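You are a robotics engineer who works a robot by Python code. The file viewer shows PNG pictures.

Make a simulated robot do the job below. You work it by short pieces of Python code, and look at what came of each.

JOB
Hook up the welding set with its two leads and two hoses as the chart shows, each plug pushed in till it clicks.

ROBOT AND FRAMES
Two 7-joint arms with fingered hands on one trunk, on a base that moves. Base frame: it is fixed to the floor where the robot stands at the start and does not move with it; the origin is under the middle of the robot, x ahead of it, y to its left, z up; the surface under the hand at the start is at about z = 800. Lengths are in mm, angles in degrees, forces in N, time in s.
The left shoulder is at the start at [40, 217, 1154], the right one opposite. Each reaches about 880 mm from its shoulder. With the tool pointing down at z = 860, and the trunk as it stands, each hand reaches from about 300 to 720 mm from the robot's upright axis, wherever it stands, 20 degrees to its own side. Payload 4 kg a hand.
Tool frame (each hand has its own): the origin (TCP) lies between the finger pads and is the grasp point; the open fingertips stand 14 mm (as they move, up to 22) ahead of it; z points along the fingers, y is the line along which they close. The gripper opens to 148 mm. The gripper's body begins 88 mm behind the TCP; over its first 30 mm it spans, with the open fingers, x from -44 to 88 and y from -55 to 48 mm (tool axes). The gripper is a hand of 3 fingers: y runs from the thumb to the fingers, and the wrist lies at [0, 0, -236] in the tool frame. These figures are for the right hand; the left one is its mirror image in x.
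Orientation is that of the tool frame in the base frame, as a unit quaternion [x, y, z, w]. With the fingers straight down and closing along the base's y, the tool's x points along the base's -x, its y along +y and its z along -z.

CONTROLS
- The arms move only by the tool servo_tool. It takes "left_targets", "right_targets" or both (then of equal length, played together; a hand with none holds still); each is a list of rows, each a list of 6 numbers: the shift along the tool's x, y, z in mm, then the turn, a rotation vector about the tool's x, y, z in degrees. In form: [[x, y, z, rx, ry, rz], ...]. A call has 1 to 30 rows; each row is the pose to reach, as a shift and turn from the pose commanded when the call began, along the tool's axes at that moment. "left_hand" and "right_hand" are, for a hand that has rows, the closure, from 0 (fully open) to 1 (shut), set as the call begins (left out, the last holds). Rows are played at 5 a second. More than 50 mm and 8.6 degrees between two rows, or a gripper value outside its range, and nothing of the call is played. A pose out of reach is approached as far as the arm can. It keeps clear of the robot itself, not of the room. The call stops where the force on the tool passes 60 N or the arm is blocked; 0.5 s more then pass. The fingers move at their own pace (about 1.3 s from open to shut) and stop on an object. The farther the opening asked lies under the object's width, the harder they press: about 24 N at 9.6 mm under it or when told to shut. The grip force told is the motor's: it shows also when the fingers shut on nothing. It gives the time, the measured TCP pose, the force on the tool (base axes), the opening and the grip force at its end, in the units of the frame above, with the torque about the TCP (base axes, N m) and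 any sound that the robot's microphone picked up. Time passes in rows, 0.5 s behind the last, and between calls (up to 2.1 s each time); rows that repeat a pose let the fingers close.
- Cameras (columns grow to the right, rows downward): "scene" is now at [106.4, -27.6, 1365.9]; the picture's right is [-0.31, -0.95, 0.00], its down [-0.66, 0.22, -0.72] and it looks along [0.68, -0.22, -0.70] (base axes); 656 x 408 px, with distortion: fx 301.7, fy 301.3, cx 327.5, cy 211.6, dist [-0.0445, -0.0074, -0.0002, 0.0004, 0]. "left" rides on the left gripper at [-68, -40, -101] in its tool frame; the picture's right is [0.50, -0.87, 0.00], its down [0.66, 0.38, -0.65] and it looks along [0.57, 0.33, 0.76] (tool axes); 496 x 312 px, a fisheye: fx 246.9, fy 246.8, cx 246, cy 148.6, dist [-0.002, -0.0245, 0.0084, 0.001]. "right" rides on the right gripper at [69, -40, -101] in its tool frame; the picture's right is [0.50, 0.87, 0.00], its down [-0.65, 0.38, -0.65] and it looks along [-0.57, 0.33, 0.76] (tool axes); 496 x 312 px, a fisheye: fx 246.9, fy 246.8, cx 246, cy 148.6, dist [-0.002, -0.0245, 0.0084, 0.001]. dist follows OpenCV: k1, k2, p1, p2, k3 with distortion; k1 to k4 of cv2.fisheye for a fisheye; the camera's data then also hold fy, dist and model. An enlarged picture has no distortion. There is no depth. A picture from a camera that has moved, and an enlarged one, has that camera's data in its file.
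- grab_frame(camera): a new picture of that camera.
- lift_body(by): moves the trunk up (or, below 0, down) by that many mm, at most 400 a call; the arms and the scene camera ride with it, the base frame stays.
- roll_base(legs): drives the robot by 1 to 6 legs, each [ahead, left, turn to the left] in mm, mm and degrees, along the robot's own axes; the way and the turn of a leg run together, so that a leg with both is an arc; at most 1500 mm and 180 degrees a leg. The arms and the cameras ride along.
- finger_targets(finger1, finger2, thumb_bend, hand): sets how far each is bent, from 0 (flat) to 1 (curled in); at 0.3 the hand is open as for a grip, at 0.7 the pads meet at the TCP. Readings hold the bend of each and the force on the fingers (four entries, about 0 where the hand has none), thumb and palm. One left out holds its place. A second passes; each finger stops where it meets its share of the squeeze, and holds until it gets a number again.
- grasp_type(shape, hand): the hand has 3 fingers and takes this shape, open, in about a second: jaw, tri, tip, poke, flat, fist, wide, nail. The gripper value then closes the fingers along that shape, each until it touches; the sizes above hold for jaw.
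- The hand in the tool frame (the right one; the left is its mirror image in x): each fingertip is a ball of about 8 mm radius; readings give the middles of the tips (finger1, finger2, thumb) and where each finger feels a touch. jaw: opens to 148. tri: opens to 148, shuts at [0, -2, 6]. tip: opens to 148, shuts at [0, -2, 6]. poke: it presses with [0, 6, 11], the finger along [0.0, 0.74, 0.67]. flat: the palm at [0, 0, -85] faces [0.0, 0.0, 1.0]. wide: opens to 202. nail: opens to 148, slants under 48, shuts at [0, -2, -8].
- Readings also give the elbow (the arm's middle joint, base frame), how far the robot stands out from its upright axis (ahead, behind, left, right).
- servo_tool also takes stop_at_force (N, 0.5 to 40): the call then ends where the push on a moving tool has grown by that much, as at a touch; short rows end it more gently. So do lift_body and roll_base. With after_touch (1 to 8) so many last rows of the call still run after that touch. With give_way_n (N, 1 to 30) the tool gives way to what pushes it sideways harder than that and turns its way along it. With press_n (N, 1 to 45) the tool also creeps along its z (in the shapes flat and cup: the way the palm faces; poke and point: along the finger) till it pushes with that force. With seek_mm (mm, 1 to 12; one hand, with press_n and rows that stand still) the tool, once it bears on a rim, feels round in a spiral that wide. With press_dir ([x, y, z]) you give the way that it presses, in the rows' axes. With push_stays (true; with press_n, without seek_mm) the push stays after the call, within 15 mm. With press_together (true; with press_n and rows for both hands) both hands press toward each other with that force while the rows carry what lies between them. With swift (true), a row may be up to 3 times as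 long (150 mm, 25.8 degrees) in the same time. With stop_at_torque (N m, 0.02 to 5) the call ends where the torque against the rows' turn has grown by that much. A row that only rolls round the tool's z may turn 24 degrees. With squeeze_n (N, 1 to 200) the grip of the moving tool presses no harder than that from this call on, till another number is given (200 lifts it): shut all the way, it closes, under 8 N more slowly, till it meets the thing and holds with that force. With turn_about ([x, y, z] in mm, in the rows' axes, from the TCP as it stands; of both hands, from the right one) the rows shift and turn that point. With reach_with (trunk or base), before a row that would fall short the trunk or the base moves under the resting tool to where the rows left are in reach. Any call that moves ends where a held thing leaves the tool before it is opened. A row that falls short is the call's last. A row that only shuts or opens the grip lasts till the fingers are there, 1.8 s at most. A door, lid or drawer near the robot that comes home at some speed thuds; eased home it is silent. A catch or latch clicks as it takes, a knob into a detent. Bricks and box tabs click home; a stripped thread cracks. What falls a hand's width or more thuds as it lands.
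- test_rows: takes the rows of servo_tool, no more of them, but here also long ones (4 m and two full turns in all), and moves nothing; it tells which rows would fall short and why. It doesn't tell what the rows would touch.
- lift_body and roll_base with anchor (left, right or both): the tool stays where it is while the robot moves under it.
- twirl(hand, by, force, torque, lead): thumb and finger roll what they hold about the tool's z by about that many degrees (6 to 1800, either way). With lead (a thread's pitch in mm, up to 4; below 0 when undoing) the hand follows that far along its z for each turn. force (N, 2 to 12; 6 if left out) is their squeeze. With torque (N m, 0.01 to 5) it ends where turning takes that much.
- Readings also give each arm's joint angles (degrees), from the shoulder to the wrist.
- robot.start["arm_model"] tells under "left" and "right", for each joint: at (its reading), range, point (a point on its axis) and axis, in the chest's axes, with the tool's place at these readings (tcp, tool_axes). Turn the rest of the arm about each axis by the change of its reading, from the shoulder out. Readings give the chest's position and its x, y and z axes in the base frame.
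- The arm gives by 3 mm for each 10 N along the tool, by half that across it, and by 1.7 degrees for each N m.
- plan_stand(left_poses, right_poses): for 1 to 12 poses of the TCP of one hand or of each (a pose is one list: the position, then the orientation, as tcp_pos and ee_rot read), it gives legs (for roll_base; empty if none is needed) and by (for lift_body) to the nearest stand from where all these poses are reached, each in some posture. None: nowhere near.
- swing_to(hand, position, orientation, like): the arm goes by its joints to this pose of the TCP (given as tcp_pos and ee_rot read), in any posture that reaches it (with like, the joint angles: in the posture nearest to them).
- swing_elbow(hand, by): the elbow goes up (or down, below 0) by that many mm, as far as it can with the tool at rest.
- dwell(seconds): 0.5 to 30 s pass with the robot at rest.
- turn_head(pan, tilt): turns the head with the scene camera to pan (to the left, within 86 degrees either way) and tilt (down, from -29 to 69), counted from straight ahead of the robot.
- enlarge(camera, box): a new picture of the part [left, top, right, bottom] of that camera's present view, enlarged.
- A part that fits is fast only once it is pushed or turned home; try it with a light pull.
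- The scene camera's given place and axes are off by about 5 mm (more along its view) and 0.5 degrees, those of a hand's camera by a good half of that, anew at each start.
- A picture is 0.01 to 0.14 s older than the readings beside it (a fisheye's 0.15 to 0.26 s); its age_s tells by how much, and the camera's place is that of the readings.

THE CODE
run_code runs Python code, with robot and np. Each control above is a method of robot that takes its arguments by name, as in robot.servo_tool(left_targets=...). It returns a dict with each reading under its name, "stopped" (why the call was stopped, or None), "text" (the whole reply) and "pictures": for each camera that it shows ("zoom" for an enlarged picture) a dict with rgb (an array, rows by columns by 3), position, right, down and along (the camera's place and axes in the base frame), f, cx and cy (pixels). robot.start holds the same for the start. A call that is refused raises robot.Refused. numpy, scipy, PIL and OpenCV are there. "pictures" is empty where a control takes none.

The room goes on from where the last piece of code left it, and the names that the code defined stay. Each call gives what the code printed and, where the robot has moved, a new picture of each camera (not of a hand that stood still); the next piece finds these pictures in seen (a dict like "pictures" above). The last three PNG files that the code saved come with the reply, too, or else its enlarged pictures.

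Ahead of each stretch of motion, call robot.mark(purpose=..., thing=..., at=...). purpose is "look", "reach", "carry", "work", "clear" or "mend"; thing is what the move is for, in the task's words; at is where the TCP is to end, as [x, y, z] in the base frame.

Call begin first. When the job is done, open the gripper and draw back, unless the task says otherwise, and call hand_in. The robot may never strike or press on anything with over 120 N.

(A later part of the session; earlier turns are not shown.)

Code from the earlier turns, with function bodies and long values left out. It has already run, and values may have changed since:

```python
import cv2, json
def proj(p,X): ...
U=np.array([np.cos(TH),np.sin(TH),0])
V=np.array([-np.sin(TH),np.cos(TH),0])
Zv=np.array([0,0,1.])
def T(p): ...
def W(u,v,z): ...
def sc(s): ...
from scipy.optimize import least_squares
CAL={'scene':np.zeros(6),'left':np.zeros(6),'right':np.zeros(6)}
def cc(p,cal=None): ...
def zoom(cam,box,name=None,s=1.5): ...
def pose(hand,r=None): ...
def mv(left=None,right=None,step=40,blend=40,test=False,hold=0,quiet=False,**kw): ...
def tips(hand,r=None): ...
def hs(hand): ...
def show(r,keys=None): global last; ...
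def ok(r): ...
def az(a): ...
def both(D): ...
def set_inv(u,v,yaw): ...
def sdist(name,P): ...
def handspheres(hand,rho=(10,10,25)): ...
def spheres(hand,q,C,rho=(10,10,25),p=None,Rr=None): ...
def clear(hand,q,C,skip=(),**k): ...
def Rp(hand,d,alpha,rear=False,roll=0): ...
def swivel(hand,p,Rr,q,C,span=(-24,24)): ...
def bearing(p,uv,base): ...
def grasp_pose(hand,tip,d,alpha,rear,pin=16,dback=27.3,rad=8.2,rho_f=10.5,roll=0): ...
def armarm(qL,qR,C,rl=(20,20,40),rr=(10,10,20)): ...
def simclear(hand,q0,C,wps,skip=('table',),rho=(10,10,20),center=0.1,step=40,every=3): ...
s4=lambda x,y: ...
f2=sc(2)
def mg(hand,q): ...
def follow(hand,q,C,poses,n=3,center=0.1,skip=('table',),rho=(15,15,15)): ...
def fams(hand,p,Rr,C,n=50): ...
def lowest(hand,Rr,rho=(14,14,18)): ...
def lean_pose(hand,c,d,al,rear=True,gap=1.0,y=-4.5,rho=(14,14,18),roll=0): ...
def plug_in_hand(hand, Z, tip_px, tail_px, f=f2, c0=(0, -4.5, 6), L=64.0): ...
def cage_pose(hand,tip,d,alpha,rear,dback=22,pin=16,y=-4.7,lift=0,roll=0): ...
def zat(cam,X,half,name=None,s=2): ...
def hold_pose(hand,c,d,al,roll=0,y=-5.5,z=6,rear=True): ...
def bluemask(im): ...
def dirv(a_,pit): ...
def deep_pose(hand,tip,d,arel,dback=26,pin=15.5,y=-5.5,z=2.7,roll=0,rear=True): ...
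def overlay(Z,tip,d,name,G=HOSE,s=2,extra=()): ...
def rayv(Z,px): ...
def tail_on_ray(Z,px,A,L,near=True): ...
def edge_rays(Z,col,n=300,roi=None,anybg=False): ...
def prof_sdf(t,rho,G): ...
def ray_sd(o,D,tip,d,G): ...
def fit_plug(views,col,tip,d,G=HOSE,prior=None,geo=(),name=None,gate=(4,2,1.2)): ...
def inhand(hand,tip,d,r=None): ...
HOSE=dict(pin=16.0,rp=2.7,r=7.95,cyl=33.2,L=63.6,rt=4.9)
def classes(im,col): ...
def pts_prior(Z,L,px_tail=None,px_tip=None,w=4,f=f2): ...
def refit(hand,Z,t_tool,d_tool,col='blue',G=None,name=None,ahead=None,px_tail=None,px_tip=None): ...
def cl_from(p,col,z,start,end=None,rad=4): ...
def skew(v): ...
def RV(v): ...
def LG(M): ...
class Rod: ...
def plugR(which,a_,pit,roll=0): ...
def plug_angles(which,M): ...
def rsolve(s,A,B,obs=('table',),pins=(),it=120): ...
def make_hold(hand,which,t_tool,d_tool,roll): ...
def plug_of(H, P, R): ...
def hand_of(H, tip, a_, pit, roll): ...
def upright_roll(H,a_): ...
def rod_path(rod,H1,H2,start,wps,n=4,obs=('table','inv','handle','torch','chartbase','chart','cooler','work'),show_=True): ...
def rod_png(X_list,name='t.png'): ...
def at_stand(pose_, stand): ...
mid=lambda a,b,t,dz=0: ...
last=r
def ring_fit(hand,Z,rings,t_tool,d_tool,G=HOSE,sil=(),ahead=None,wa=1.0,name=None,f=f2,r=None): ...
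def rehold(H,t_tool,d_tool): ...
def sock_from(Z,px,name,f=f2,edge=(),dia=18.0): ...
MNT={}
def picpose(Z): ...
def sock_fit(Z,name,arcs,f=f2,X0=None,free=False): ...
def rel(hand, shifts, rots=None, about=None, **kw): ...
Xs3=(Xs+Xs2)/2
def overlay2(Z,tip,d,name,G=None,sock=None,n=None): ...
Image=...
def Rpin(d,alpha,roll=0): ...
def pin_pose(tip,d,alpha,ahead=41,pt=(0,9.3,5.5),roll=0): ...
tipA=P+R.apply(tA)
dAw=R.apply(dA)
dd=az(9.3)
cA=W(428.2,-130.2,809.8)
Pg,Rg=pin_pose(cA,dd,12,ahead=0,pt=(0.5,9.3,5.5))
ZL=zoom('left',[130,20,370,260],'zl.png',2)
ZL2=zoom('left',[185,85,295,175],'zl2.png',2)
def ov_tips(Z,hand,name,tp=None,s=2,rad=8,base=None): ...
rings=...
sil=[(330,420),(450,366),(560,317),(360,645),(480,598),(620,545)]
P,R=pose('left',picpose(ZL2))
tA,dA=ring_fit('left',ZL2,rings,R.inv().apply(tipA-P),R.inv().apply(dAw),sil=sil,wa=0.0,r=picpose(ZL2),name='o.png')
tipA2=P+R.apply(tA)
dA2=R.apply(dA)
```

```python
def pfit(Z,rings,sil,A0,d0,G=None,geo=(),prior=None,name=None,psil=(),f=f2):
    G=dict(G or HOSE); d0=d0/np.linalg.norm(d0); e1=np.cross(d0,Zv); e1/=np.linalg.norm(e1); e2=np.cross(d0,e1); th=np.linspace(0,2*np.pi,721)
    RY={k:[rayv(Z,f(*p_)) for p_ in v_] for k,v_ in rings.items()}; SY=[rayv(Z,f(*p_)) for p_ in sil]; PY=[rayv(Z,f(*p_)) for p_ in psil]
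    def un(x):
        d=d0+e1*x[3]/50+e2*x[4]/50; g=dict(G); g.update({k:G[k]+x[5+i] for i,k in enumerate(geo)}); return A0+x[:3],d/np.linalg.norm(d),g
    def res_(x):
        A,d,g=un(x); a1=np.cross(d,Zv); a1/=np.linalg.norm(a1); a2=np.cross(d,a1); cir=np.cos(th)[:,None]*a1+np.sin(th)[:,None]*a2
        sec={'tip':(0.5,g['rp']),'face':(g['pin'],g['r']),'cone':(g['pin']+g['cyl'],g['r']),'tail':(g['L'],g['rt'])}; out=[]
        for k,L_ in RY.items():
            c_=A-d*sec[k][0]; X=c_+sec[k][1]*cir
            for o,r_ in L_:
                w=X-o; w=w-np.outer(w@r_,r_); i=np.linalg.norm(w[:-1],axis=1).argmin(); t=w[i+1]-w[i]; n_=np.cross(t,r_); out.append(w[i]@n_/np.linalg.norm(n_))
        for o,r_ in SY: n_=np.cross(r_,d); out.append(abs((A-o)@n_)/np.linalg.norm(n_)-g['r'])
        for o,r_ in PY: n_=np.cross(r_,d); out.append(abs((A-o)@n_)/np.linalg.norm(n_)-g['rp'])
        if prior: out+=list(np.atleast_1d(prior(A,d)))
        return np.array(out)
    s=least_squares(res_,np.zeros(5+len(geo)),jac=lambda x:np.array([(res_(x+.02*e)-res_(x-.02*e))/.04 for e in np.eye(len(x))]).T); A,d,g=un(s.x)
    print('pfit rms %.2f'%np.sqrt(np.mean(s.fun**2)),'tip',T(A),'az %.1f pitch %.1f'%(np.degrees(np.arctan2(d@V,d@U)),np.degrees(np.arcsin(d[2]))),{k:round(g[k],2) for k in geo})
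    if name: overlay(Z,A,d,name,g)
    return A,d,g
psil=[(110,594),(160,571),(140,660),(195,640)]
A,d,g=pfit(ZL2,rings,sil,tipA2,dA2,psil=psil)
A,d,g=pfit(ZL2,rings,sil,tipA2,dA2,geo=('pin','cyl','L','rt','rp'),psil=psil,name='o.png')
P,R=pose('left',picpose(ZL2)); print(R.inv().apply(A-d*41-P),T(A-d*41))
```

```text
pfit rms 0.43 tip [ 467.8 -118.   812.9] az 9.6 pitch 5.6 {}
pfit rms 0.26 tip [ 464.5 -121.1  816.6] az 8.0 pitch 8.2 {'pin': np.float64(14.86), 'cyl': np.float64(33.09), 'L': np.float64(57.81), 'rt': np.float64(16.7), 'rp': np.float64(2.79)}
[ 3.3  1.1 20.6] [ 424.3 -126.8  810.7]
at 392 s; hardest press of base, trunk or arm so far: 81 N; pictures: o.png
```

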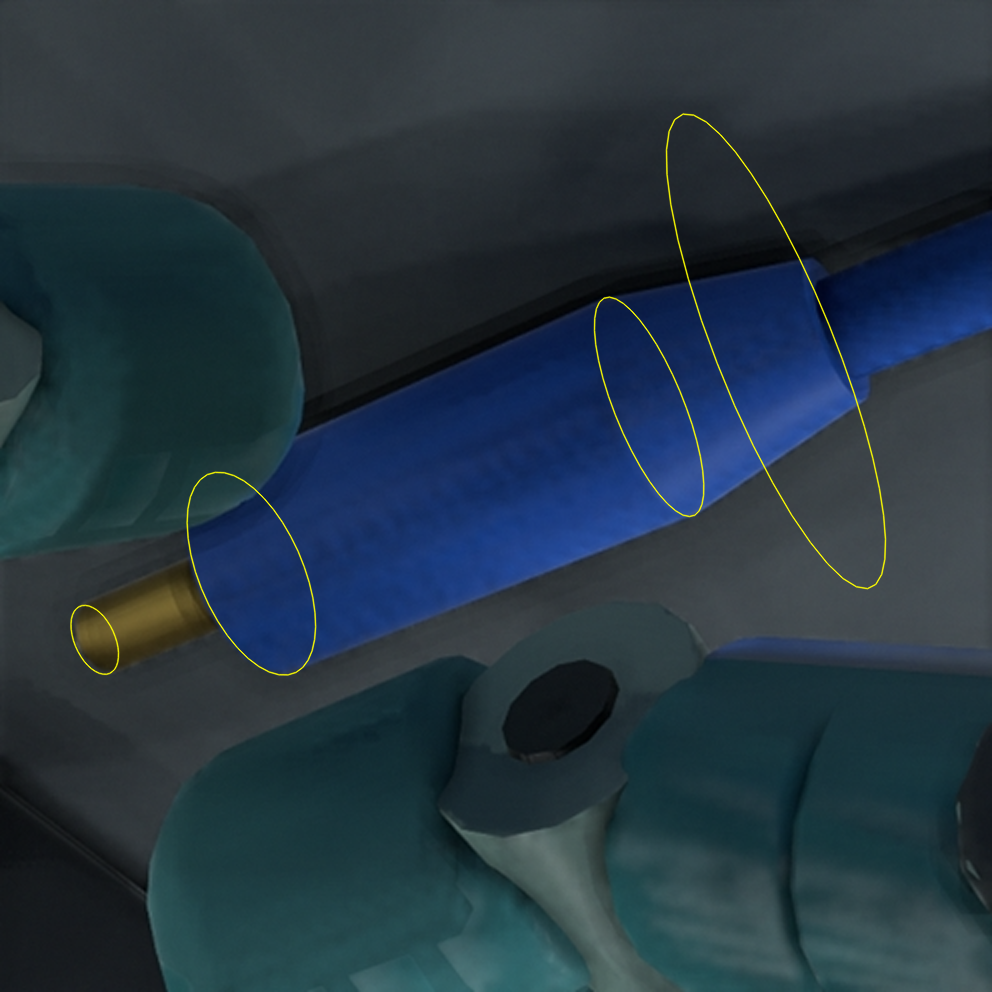

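```python
A,d,g=pfit(ZL2,rings,sil,A,d,geo=('pin','cyl','L'),psil=psil,prior=lambda A,d:[0.5*((A-d*41)[2]-810.3)])
P,R=pose('left',picpose(ZL2)); cA=A-d*(g['pin']+25); print(R.inv().apply(cA-P),T(cA))
Pg,Rg=pin_pose(cA,az(9.3),12,ahead=0,pt=(0.1,9.3,5.5)); 
Pn=pose('left')[0]; off=(Pn-P)*0.5; Pg=Pg+off; print(T(Pg),T(Pn))
sh=Pg-Pn; shh=sh*np.array([1,1,0])
robot.mark(purpose='reach',thing='blue water hose',at=[float(x) for x in Pg])
r=rel('left',[shh+Zv*-3,shh+Zv*-8,shh+Zv*-12,shh+Zv*-14,shh+Zv*-15.5,shh+Zv*-17,shh+Zv*-18.5,shh+Zv*-20],stop_at_force=2.5)
print([T(t) for t in tips('left')])
ZL2=zoom('left',[175,85,295,185],'zl2.png',2)
```

```text
pfit rms 0.09 tip [ 465.4 -120.3  815.6] az 8.5 pitch 7.3 {'pin': np.float64(15.29), 'cyl': np.float64(33.32), 'L': np.float64(62.71)}
[ 3.6  2.7 21.1] [ 425.9 -126.2  810.5]
[ 415.  -127.9  813. ] [ 418.  -130.9  828.8]
moved [ -3.1   3.  -16. ] | stopped in row 8 (left hand): the force on the tool changed by as much as was asked; the commanded pose now lies on the row's line, as far along as the tool got | heard None | F [-1.   0.9  3. ]
   left w 18.7 F 1.4 bend [0.61, 0.6, 0.87] ff [2.7, 0.3, 0.0, 0.0, 0.0, 0.0] tips [[-22.3, 13.5, 5.8], [23.4, 14.3, 5.0], [-0.3, 16.6, -19.6]] force [-1.   0.9  3. ] tq [-0.06, -0.01, 0.01]
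[array([ 432.8, -147.5,  809.8]), array([ 426. , -102.3,  810.9]), array([ 427.1, -126.2,  835.4])]
at 394 s; hardest press of base, trunk or arm so far: 81 N; pictures: scene, left, zl2.png
```

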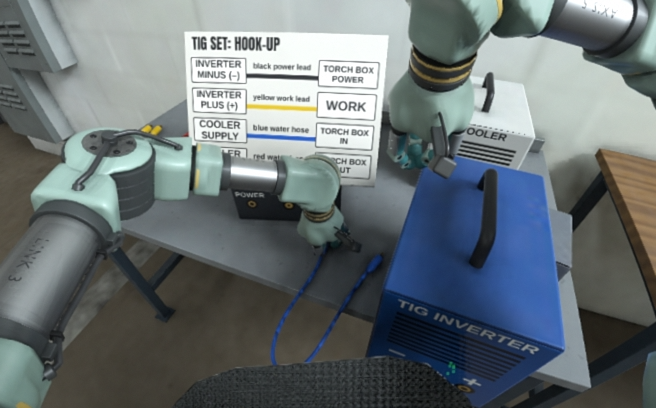

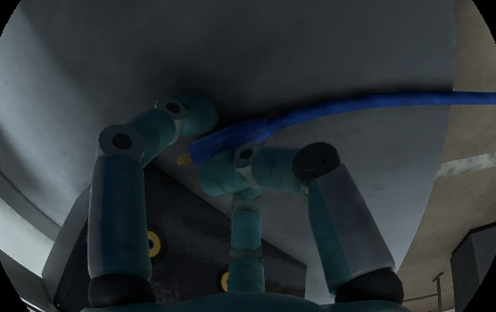

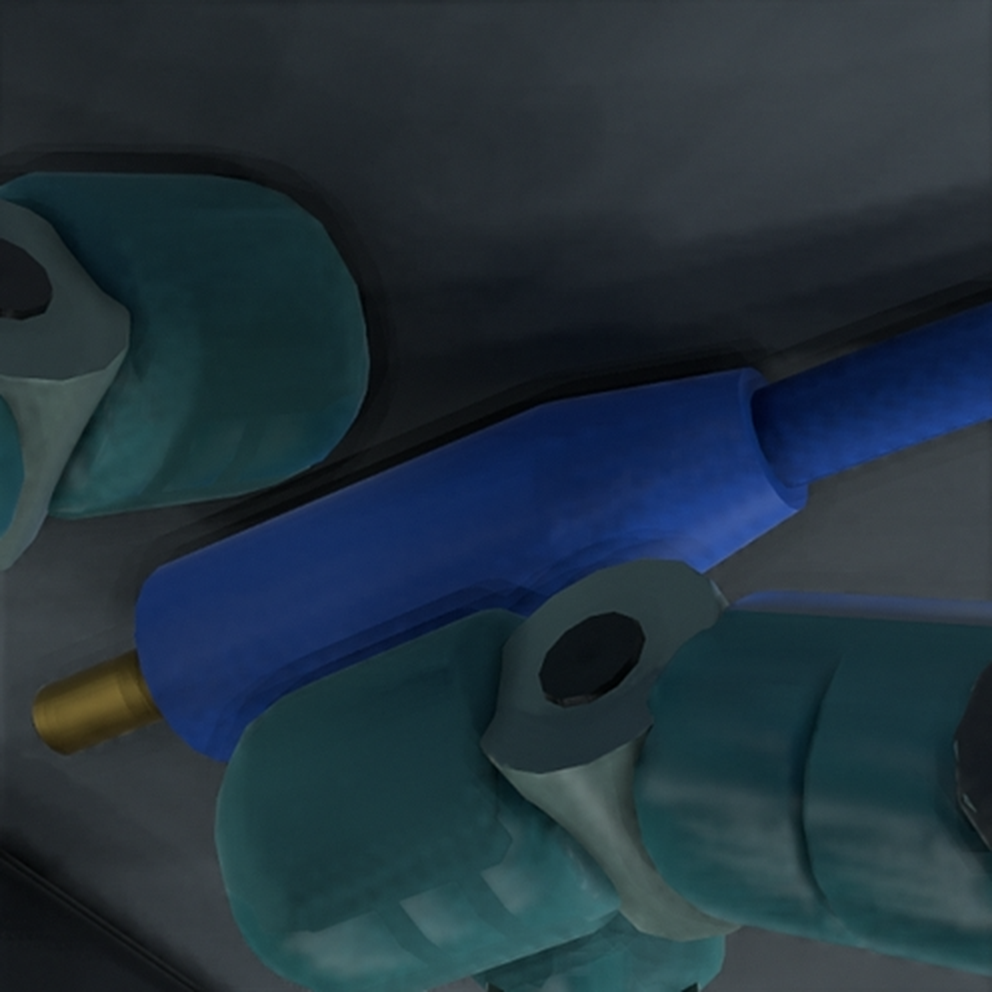

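```python
HOSE.update(pin=15.3,cyl=33.3,L=62.7)
robot.mark(purpose='reach',thing='blue water hose',at=[float(x) for x in pose('left')[0]+Zv*1.2])
r=rel('left',[Zv*1.3],squeeze_n=18)
r=robot.finger_targets(finger1=0.72,finger2=0.72,hand='left'); show(r); hs('left'); print(last.get('left_touch'))
print([T(t) for t in tips('left')])
ZL2=zoom('left',[175,85,295,185],'zl2.png',2)
```

```text
moved [ 0.3 -0.1  0.2] | stopped in row 1 (left hand): the held thing left the tool; the commanded pose is now the measured one | heard None | F [-1.8 -0.7  0.7]
   left w 21.2 F 0.0 bend [0.58, 0.6, 0.87] ff [0.0, 0.1, 0.0, 0.0, 0.0, 0.0] tips [[-25.9, 15.0, 6.3], [23.1, 12.6, 5.4], [-0.3, 16.6, -19.6]] force [-1.8 -0.7  0.7] tq [-0.01, -0.01, 0.0]
t 396.6 stopped: None | base [ -80. -346.] 27.3 | L [ 417.  -126.8  817.4] F [1.4 1.1 7.2] | R [ 398.6 -282.6 1111.8] F [ 0.4 -0.6  0.1]
   left w 13.4 F 7.3 bend [0.69, 0.62, 0.9] ff [4.2, 10.7, 0.0, 0.0, 0.1, 0.0] tips [[-9.7, 3.6, 5.7], [18.0, 9.6, 8.9], [0.9, 17.2, -17.4]] force [1.4 1.1 7.2] tq [0.15, -0.13, 0.03]
[[-4.4, 4.4, 6.6], [17.0, 6.0, 15.2], None]
[array([ 423.2, -135.5,  812.5]), array([ 425.2, -107.1,  810.9]), array([ 429.9, -123.9,  838. ])]
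at 397 s; hardest press of base, trunk or arm so far: 81 N; pictures: scene, left, zl2.png
```

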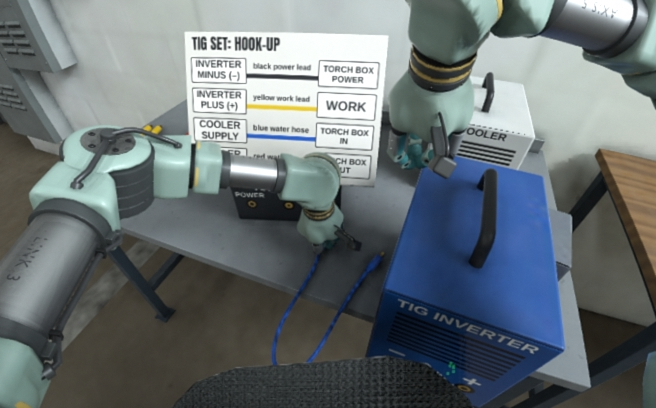

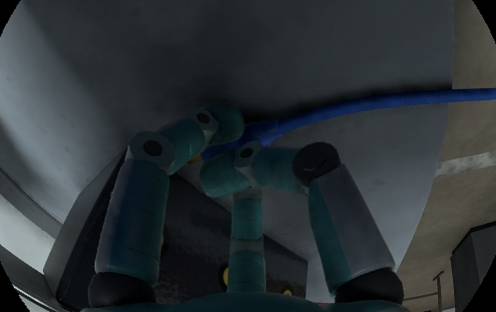

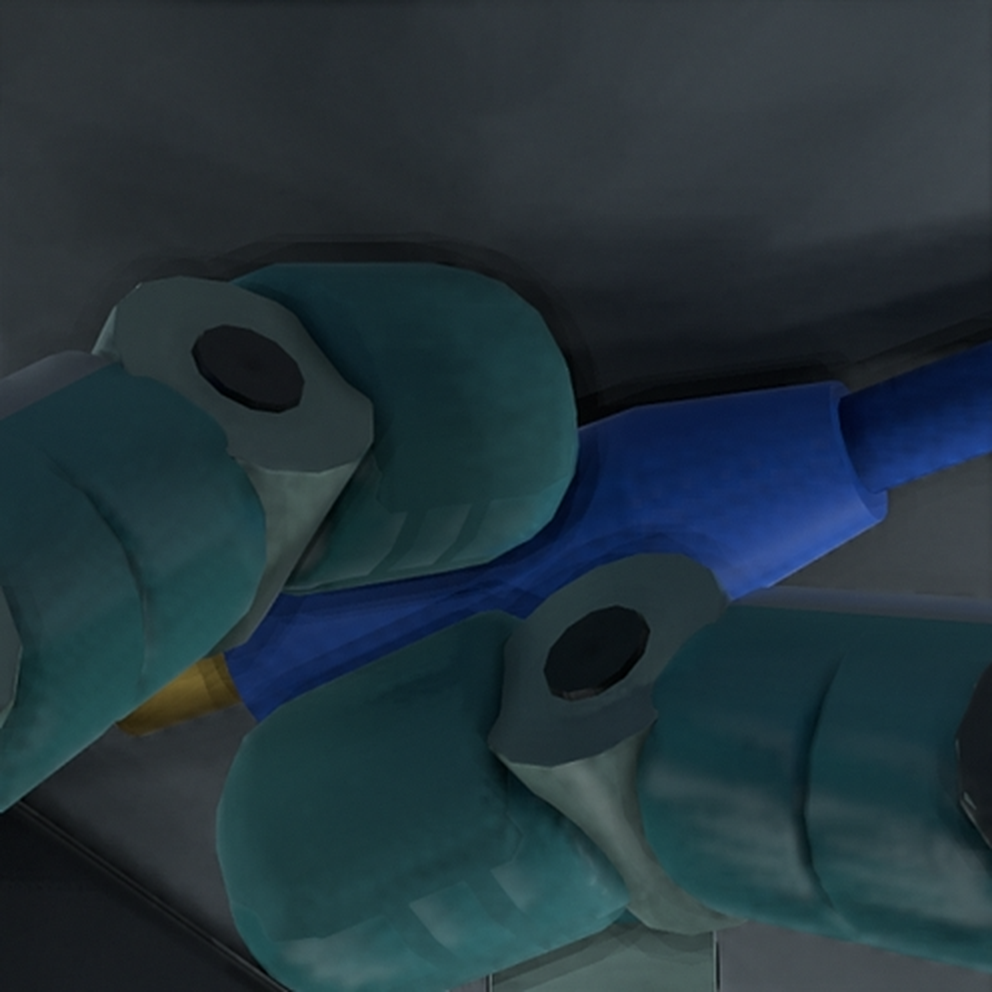

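```python
robot.mark(purpose='mend',thing='blue water hose',at=[float(x) for x in pose('left')[0]])
r=robot.finger_targets(finger1=0.625,finger2=0.61,hand='left'); show(r); hs('left'); print(last.get('left_touch'))
print([T(t) for t in tips('left')])
ZL2=zoom('left',[175,85,295,185],'zl2.png',2)
```

```text
t 398.6 stopped: None | base [ -80. -346.] 27.3 | L [ 415.5 -127.9  816.7] F [1.3 1.6 7.2] | R [ 398.6 -282.6 1112. ] F [-0.3  0.3 -0.6]
   left w 16.4 F 4.0 bend [0.62, 0.62, 0.88] ff [0.0, 7.7, 0.1, 0.0, 0.1, 0.0] tips [[-20.0, 9.2, 6.3], [18.0, 9.0, 8.8], [-0.1, 16.9, -17.1]] force [1.3 1.6 7.2] tq [0.14, -0.11, -0.03]
[None, [21.0, 5.5, 18.3], None]
[array([ 428.9, -145.9,  812.3]), array([ 423.1, -108.4,  810.1]), array([ 428.3, -126. ,  836.9])]
at 399 s; hardest press of base, trunk or arm so far: 81 N; pictures: scene, zl2.png
```

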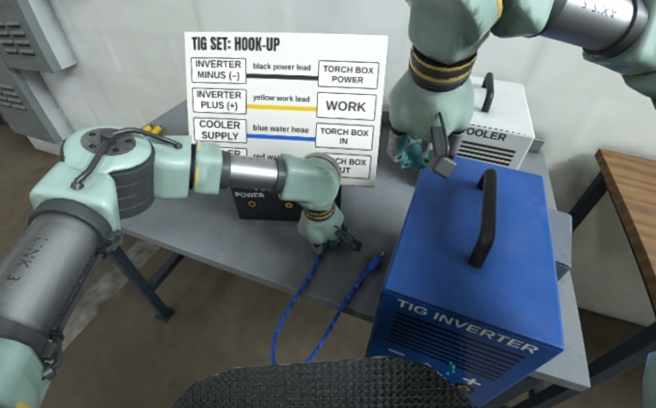

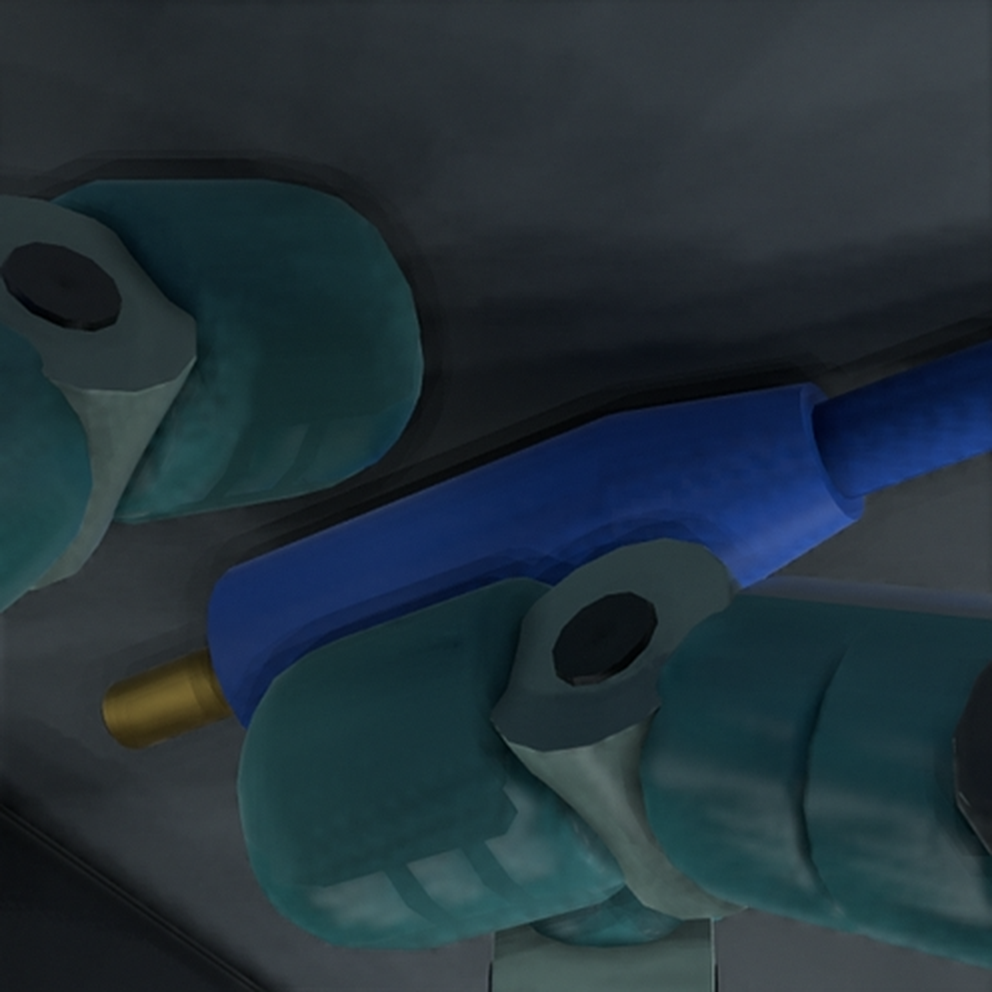

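```python
r=rel('left',[Zv*2.5,Zv*5])
if r['stopped']: r=rel('left',[Zv*1.5])
r=robot.finger_targets(finger1=0.625,finger2=0.625,hand='left'); show(r); hs('left'); print(last.get('left_touch'))
print([T(t) for t in tips('left')])
ZL2=zoom('left',[175,85,295,185],'zl2.png',2)
```

```text
moved [-0.8  0.3  1.9] | None | heard None | F [-1.2 -0.1 -0.2]
   left w 20.0 F 0.0 bend [0.62, 0.6, 0.87] ff [0.1, 0.1, 0.0, 0.1, 0.1, 0.0] tips [[-20.0, 9.2, 6.3], [22.9, 10.9, 7.2], [0.1, 17.1, -22.6]] force [-1.2 -0.1 -0.2] tq [0.01, 0.01, 0.01]
t 401.0 stopped: None | base [ -80. -346.] 27.3 | L [ 414.9 -127.7  818.6] F [ 0.1 -0.3 -0.1] | R [ 398.9 -282.5 1111.8] F [-0.6  0.1 -0.7]
   left w 16.1 F 0.1 bend [0.62, 0.62, 0.89] ff [0.0, 0.0, 0.1, 0.1, 0.0, 0.0] tips [[-19.7, 10.7, 5.2], [19.6, 10.1, 6.0], [-0.3, 16.7, -17.4]] force [ 0.1 -0.3 -0.1] tq [-0.06, 0.0, -0.01]
None
[array([ 429.5, -145.3,  815.6]), array([ 422.6, -106.6,  814.8]), array([ 427.7, -126. ,  839. ])]
at 401 s; hardest press of base, trunk or arm so far: 81 N; pictures: scene, zl2.png
```

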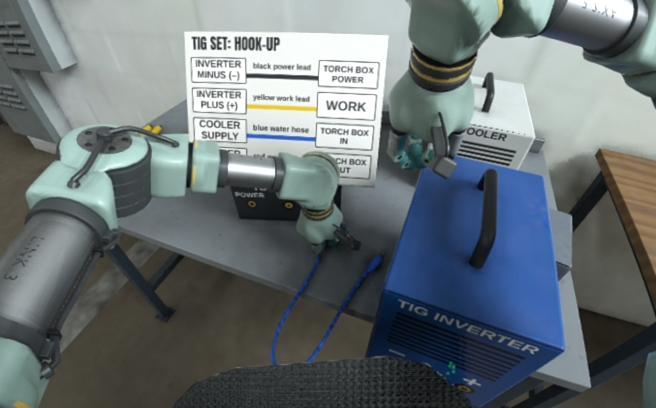

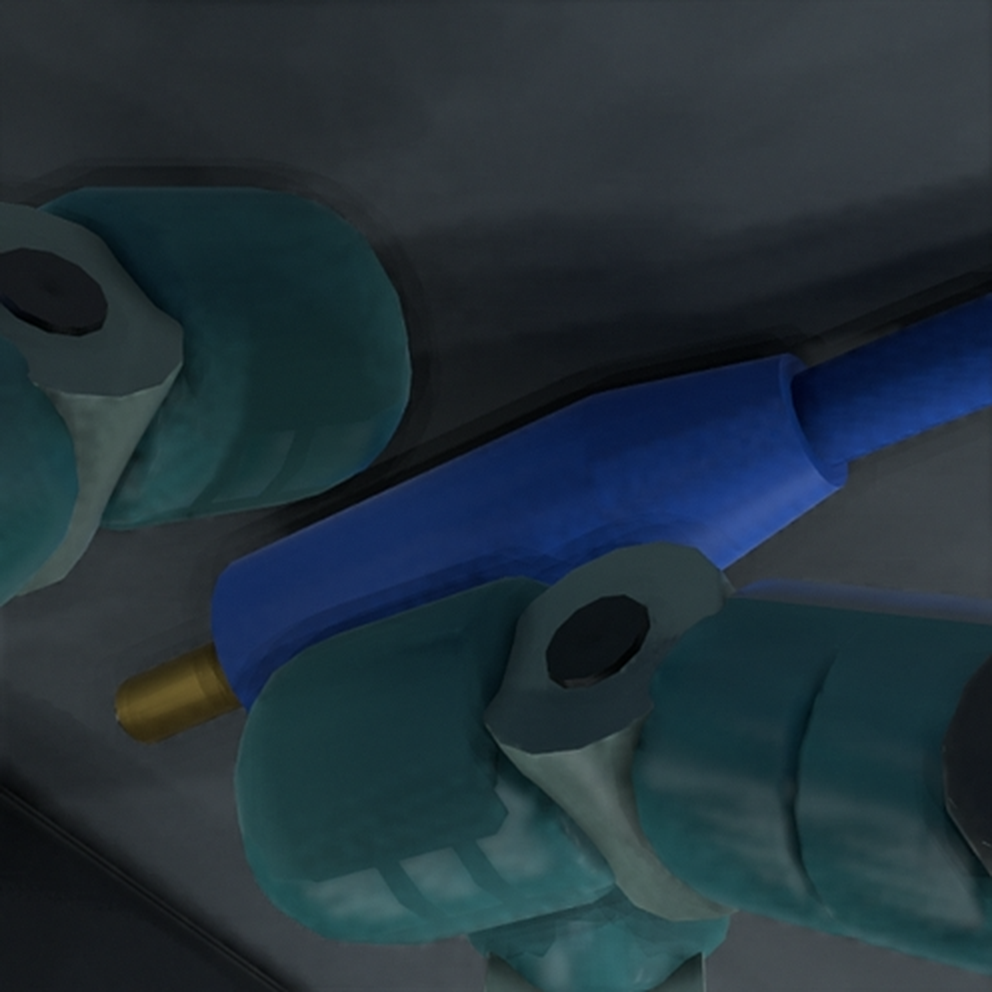

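```python
rings={'tail':[(784,355),(780,385),(795,435),(820,473),(843,488)],'face':[(228,566),(214,595),(214,645),(230,690)],'cone':[(592,396)],'tip':[(114,705),(124,730),(146,743)]}
sil=[(280,538),(380,492),(480,446),(560,410)]; psil=[(150,671),(195,652),(185,731),(230,712)]
A,d,g=pfit(ZL2,rings,sil,A,d,psil=psil,name='o.png')
P,R=pose('left',picpose(ZL2)); cA=A-d*(g['pin']+24); print(R.inv().apply(cA-P),T(cA),T(P))
A,d,g=pfit(ZL2,rings,sil,A,d,psil=psil,prior=lambda A,d:[0.5*((A-d*41)[2]-810.3)])
cA=A-d*(g['pin']+24); print(R.inv().apply(cA-P),T(cA),T(P),R.inv().apply(d))
```

```text
pfit rms 0.40 tip [ 464.3 -114.2  816.2] az 6.9 pitch 13.4 {}
[ 7.6  9.8 14.2] [ 426.3 -118.8  807.1] [ 415.2 -128.4  819. ]
pfit rms 0.45 tip [ 463.1 -115.2  817.2] az 8.3 pitch 11.3 {}
[ 5.9  8.7 11.5] [ 425.  -120.7  809.5] [ 415.2 -128.4  819. ] [-0.  1.  0.]
at 401 s; hardest press of base, trunk or arm so far: 81 N; pictures: o.png
```

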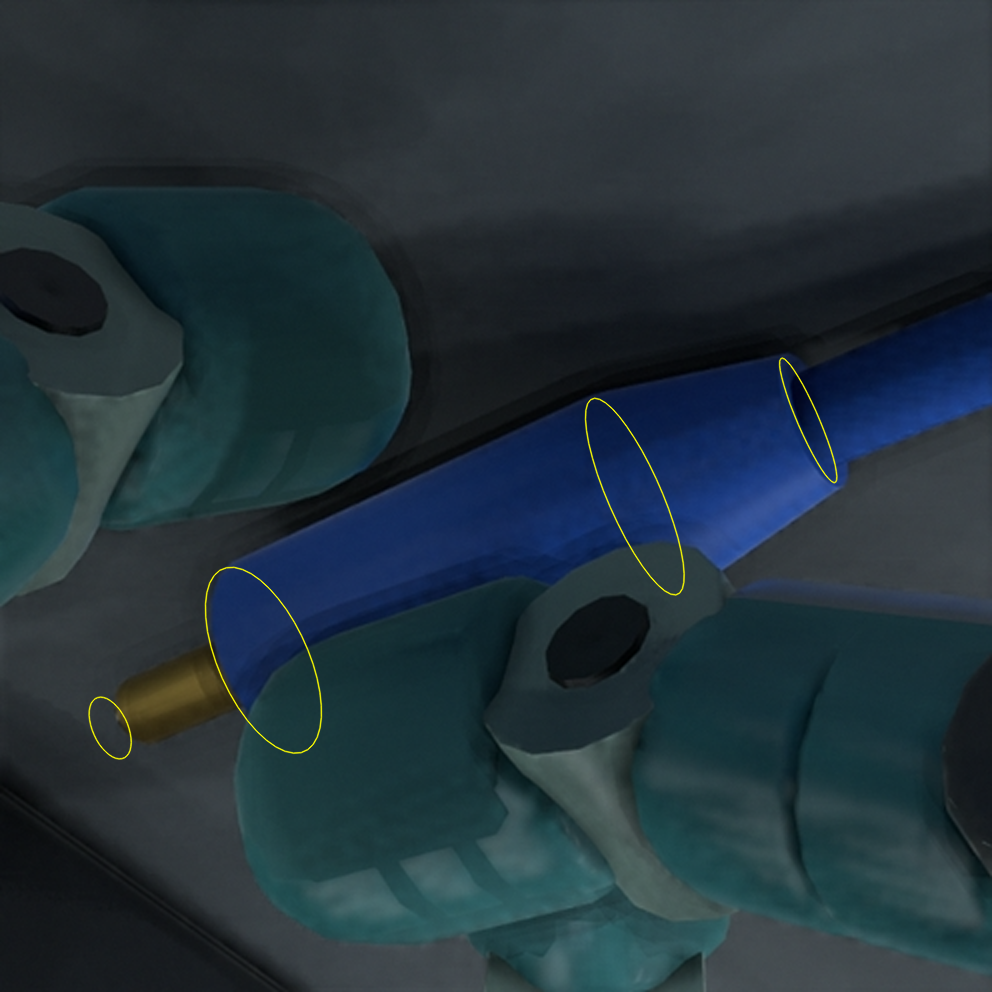

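```python
def pfit(Z,rings,sil,A0,d0,G=None,geo=(),prior=None,name=None,psil=(),f=f2,quiet=False):
    G=dict(G or HOSE); d0=d0/np.linalg.norm(d0); e1=np.cross(d0,Zv); e1/=np.linalg.norm(e1); e2=np.cross(d0,e1); th=np.radians(np.linspace(-105,105,421))
    RY={k:[rayv(Z,f(*p_)) for p_ in v_] for k,v_ in rings.items()}; SY=[rayv(Z,f(*p_)) for p_ in sil]; PY=[rayv(Z,f(*p_)) for p_ in psil]; oc=np.array(cc(Z)['position'])
    def un(x):
        d=d0+e1*x[3]/50+e2*x[4]/50; g=dict(G); g.update({k:G[k]+x[5+i] for i,k in enumerate(geo)}); return A0+x[:3],d/np.linalg.norm(d),g
    def res_(x):
        A,d,g=un(x); a1=(oc-A)-d*((oc-A)@d); a1/=np.linalg.norm(a1); a2=np.cross(d,a1); cir=np.cos(th)[:,None]*a1+np.sin(th)[:,None]*a2
        sec={'tip':(0.5,g['rp']),'face':(g['pin'],g['r']),'cone':(g['pin']+g['cyl'],g['r']),'tail':(g['L'],g['rt'])}; out=[]
        for k,L_ in RY.items():
            c_=A-d*sec[k][0]; X=c_+sec[k][1]*cir
            for o,r_ in L_:
                w=X-o; w=w-np.outer(w@r_,r_); i=np.linalg.norm(w[:-1],axis=1).argmin(); t=w[i+1]-w[i]; n_=np.cross(t,r_); sgn=np.sign(w[i]@n_); out.append(sgn*np.linalg.norm(w[i]) if i in (0,len(w)-2) else w[i]@n_/np.linalg.norm(n_))
        for o,r_ in SY: n_=np.cross(r_,d); out.append(abs((A-o)@n_)/np.linalg.norm(n_)-g['r'])
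        for o,r_ in PY: n_=np.cross(r_,d); out.append(abs((A-o)@n_)/np.linalg.norm(n_)-g['rp'])
        if prior: out+=list(np.atleast_1d(prior(A,d)))
        return np.array(out)
    s=least_squares(res_,np.zeros(5+len(geo)),jac=lambda x:np.array([(res_(x+.02*e)-res_(x-.02*e))/.04 for e in np.eye(len(x))]).T); A,d,g=un(s.x)
    if not quiet: print('pfit rms %.2f'%np.sqrt(np.mean(s.fun**2)),'tip',T(A),'az %.1f pitch %.1f'%(np.degrees(np.arctan2(d@V,d@U)),np.degrees(np.arcsin(d[2]))),{k:round(float(g[k]),2) for k in geo})
    if name: overlay(Z,A,d,name,g)
    return A,d,g
A,d,g=pfit(ZL2,rings,sil,W(462,-118,815),dirv(8.5,7),psil=psil,name='o.png')
P,R=pose('left',picpose(ZL2)); cA=A-d*(g['pin']+24); print(R.inv().apply(cA-P),T(cA),T(P))
```

```text
pfit rms 0.09 tip [ 462.1 -114.3  815.2] az 11.2 pitch 6.5 {}
[ 5.   7.7 10. ] [ 423.8 -121.9  810.7] [ 415.2 -128.4  819. ]
at 401 s; hardest press of base, trunk or arm so far: 81 N; pictures: o.png
```

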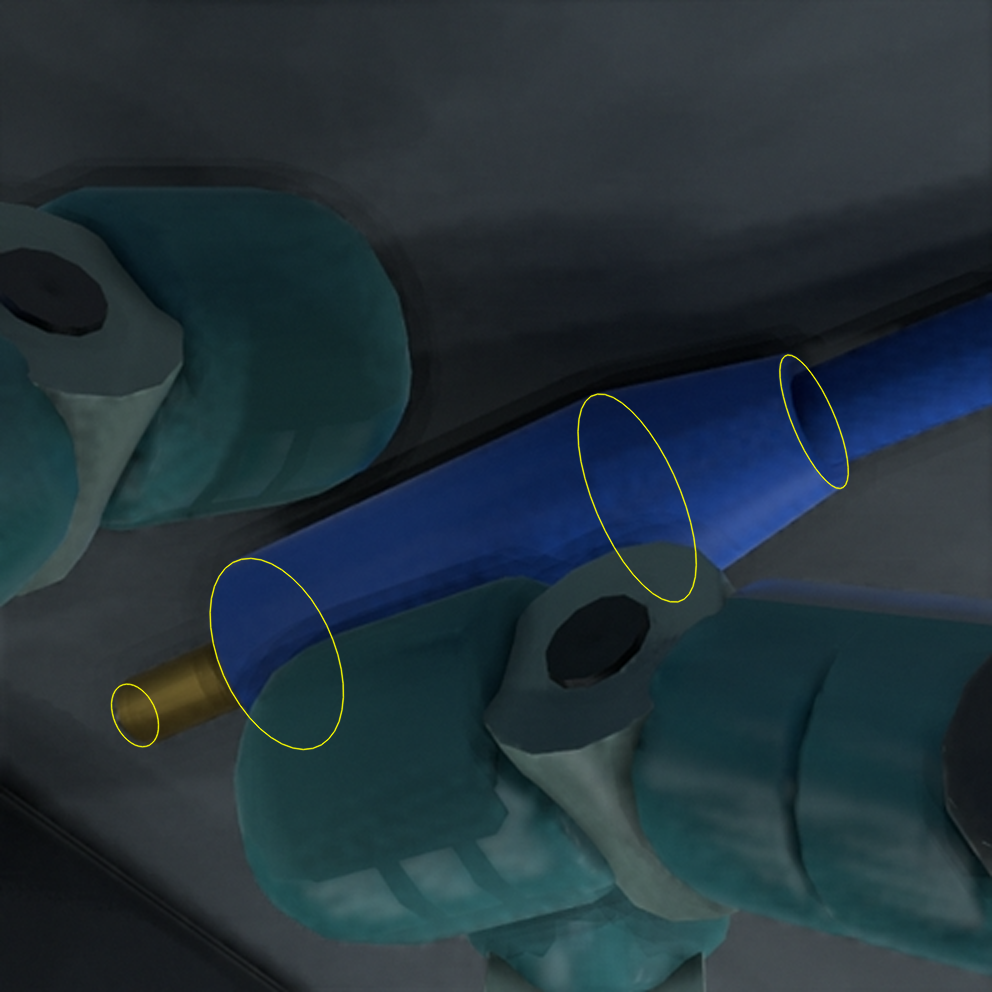

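```python
P,R=pose('left'); sh=R.apply([5.0,0.2,3.4]); print(T(sh))
robot.mark(purpose='reach',thing='blue water hose',at=[float(x) for x in P+sh])
r=rel('left',[sh*np.array([1,1,.3]),sh],squeeze_n=18)
r=robot.finger_targets(finger1=0.72,finger2=0.72,hand='left'); show(r); hs('left'); print(last.get('left_touch'))
print([T(t) for t in tips('left')])
ZL2=zoom('left',[175,85,295,185],'zl2.png',2)
```

```text
[ 0.   5.1 -3.3]
moved [ 0.   3.3 -3.8] | None | heard None | F [-0.2  0.6  0.5]
   left w 19.6 F 0.0 bend [0.62, 0.62, 0.87] ff [0.2, 0.1, 0.0, 0.0, 0.0, 0.0] tips [[-19.7, 10.7, 5.2], [19.6, 10.1, 6.0], [0.4, 17.2, -21.7]] force [-0.2  0.6  0.5] tq [0.04, 0.0, -0.01]
t 403.2 stopped: None | base [ -80. -346.] 27.3 | L [ 416.4 -124.8  816.2] F [0.8 0.8 2.5] | R [ 398.8 -282.5 1111.8] F [ 0.2 -0.4 -0.9]
   left w 13.7 F 5.8 bend [0.66, 0.66, 0.88] ff [6.4, 5.6, 0.0, 0.0, 0.0, 0.0] tips [[-13.7, 5.7, 8.0], [14.1, 7.0, 8.0], [0.7, 15.8, -16.0]] force [0.8 0.8 2.5] tq [-0.01, -0.03, 0.0]
[[-9.4, 5.1, 8.5], [8.2, 6.1, 8.2], None]
[array([ 425.8, -137.1,  809.5]), array([ 422.4, -109.5,  809.8]), array([ 428.3, -122.1,  835.1])]
at 403 s; hardest press of base, trunk or arm so far: 81 N; pictures: scene, left, zl2.png
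```

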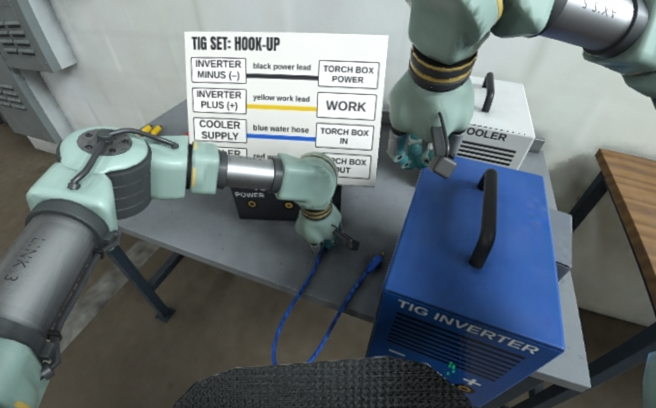

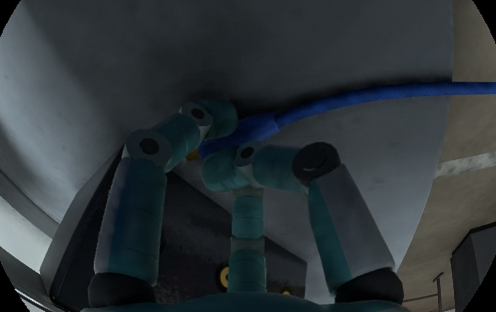

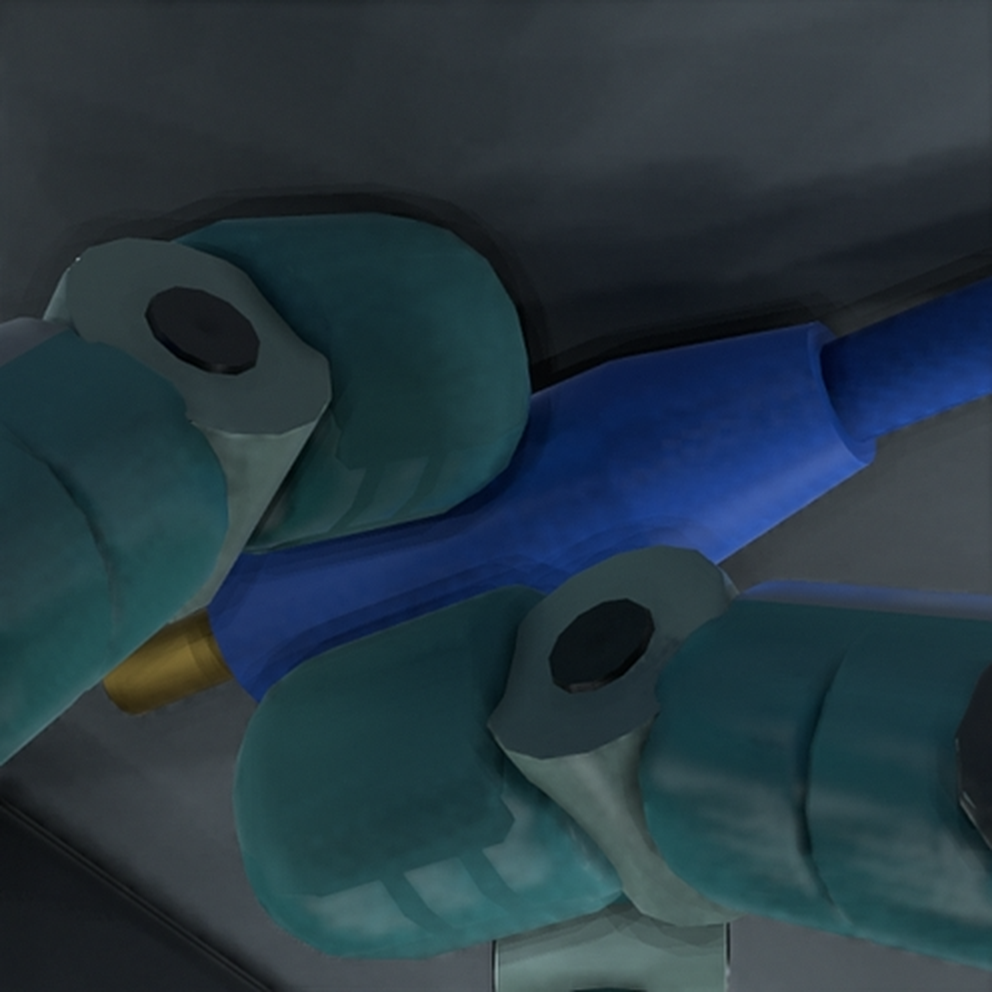

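```python
n19=az(19)
Pi,Ri=pin_pose(Xs3-n19*14,n19,12,ahead=41,pt=(-0.5,5.6,8.3))
P,R=pose('left')
robot.mark(purpose='carry',thing='blue water hose',at=[float(x) for x in Pi])
r=mv(left=[(P+Zv*20,R),(Pi,Ri)],step=14,blend=20,quiet=True); print(r['stopped']); hs('left'); print(last.get('left_touch'))
ZL2=zoom('left',[150,70,300,220],'zl2.png',2)
```

```text
left at [ 430.5 -116.1  867.9] err [-2.4  0.2 -0.1] deg 0.3 elbow [ 176.7   40.6 1183.8] q [96.4, 5.9, -110.2, 82.4, 109.7, -79.6, 92.8]
None
   left w 16.4 F 5.1 bend [0.66, 0.66, 0.89] ff [4.7, 4.6, 0.0, 0.0, 0.0, 0.0] tips [[-13.9, 5.2, 8.6], [13.6, 7.0, 7.3], [-0.5, 17.2, -18.1]] force [ 0.4 -0.6 -0.1] tq [0.0, -0.03, 0.0]
[[-7.8, 4.9, 7.2], [8.5, 6.0, 9.5], None]
at 405 s; hardest press of base, trunk or arm so far: 81 N; pictures: scene, left, zl2.png
```

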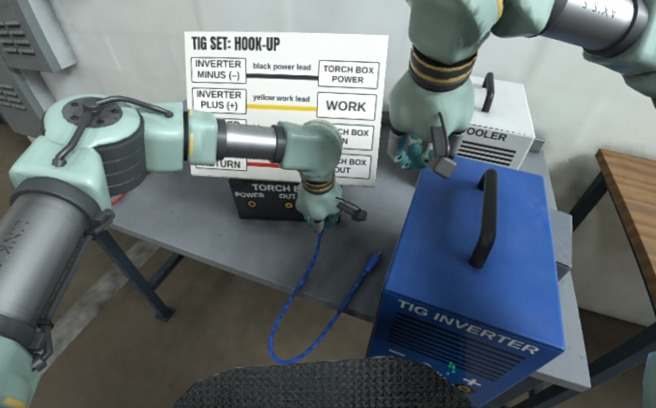

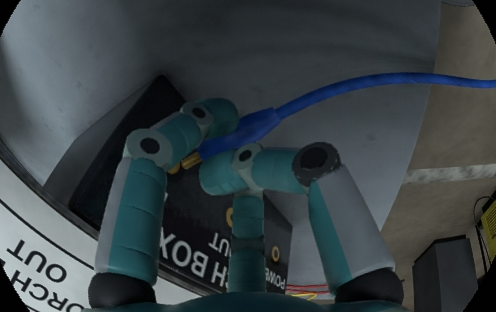

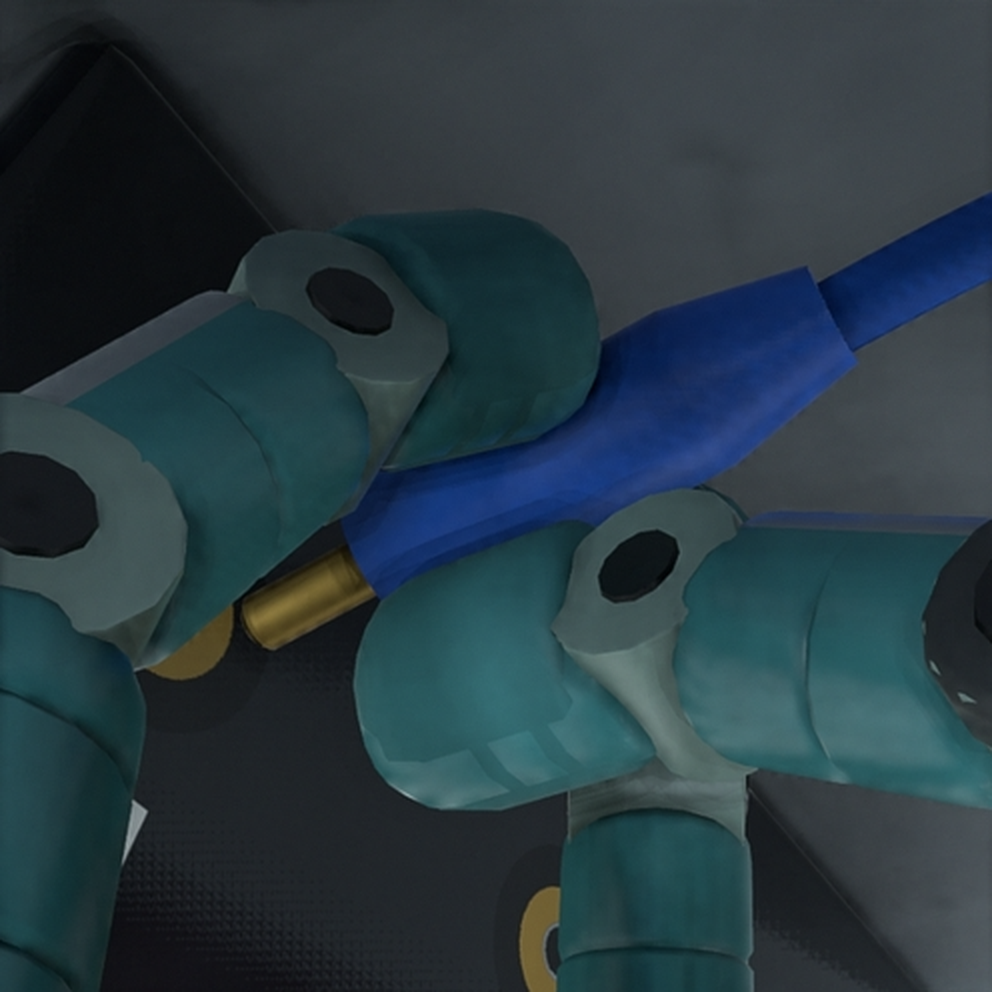

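```python
rings={'tail':[(806,268),(820,296),(838,332),(856,364)],'face':[(343,522),(355,555),(376,592)],'cone':[(662,309),(735,466)],'tip':[(241,610),(250,636),(268,649)]}
sil=[(620,331),(700,483)]; psil=[(280,582),(330,555),(310,632),(360,606)]
A,d,g=pfit(ZL2,rings,sil,Xs3-n19*16+Zv*14,dirv(19,20),psil=psil,name='o.png')
P,R=pose('left',picpose(ZL2)); dt=R.inv().apply(d); tt=R.inv().apply(A-P); s_=(tt-np.array([0,5.6,8.3]))@dt; print(tt,dt*100,s_,tt-dt*s_)
ZS=zoom('scene',[260,190,400,370],'zs.png',2)
ZR=zoom('right',[300,0,450,120],'zr.png',1.5)
```

```text
pfit rms 0.21 tip [ 473.2 -103.8  876. ] az 16.0 pitch 22.5 {}
[-0.7 42.7  1.1] [ -4.5  98.2 -18.4] 37.78837284924338 [1.  5.6 8.1]
at 405 s; hardest press of base, trunk or arm so far: 81 N; pictures: o.png, zs.png, zr.png
```

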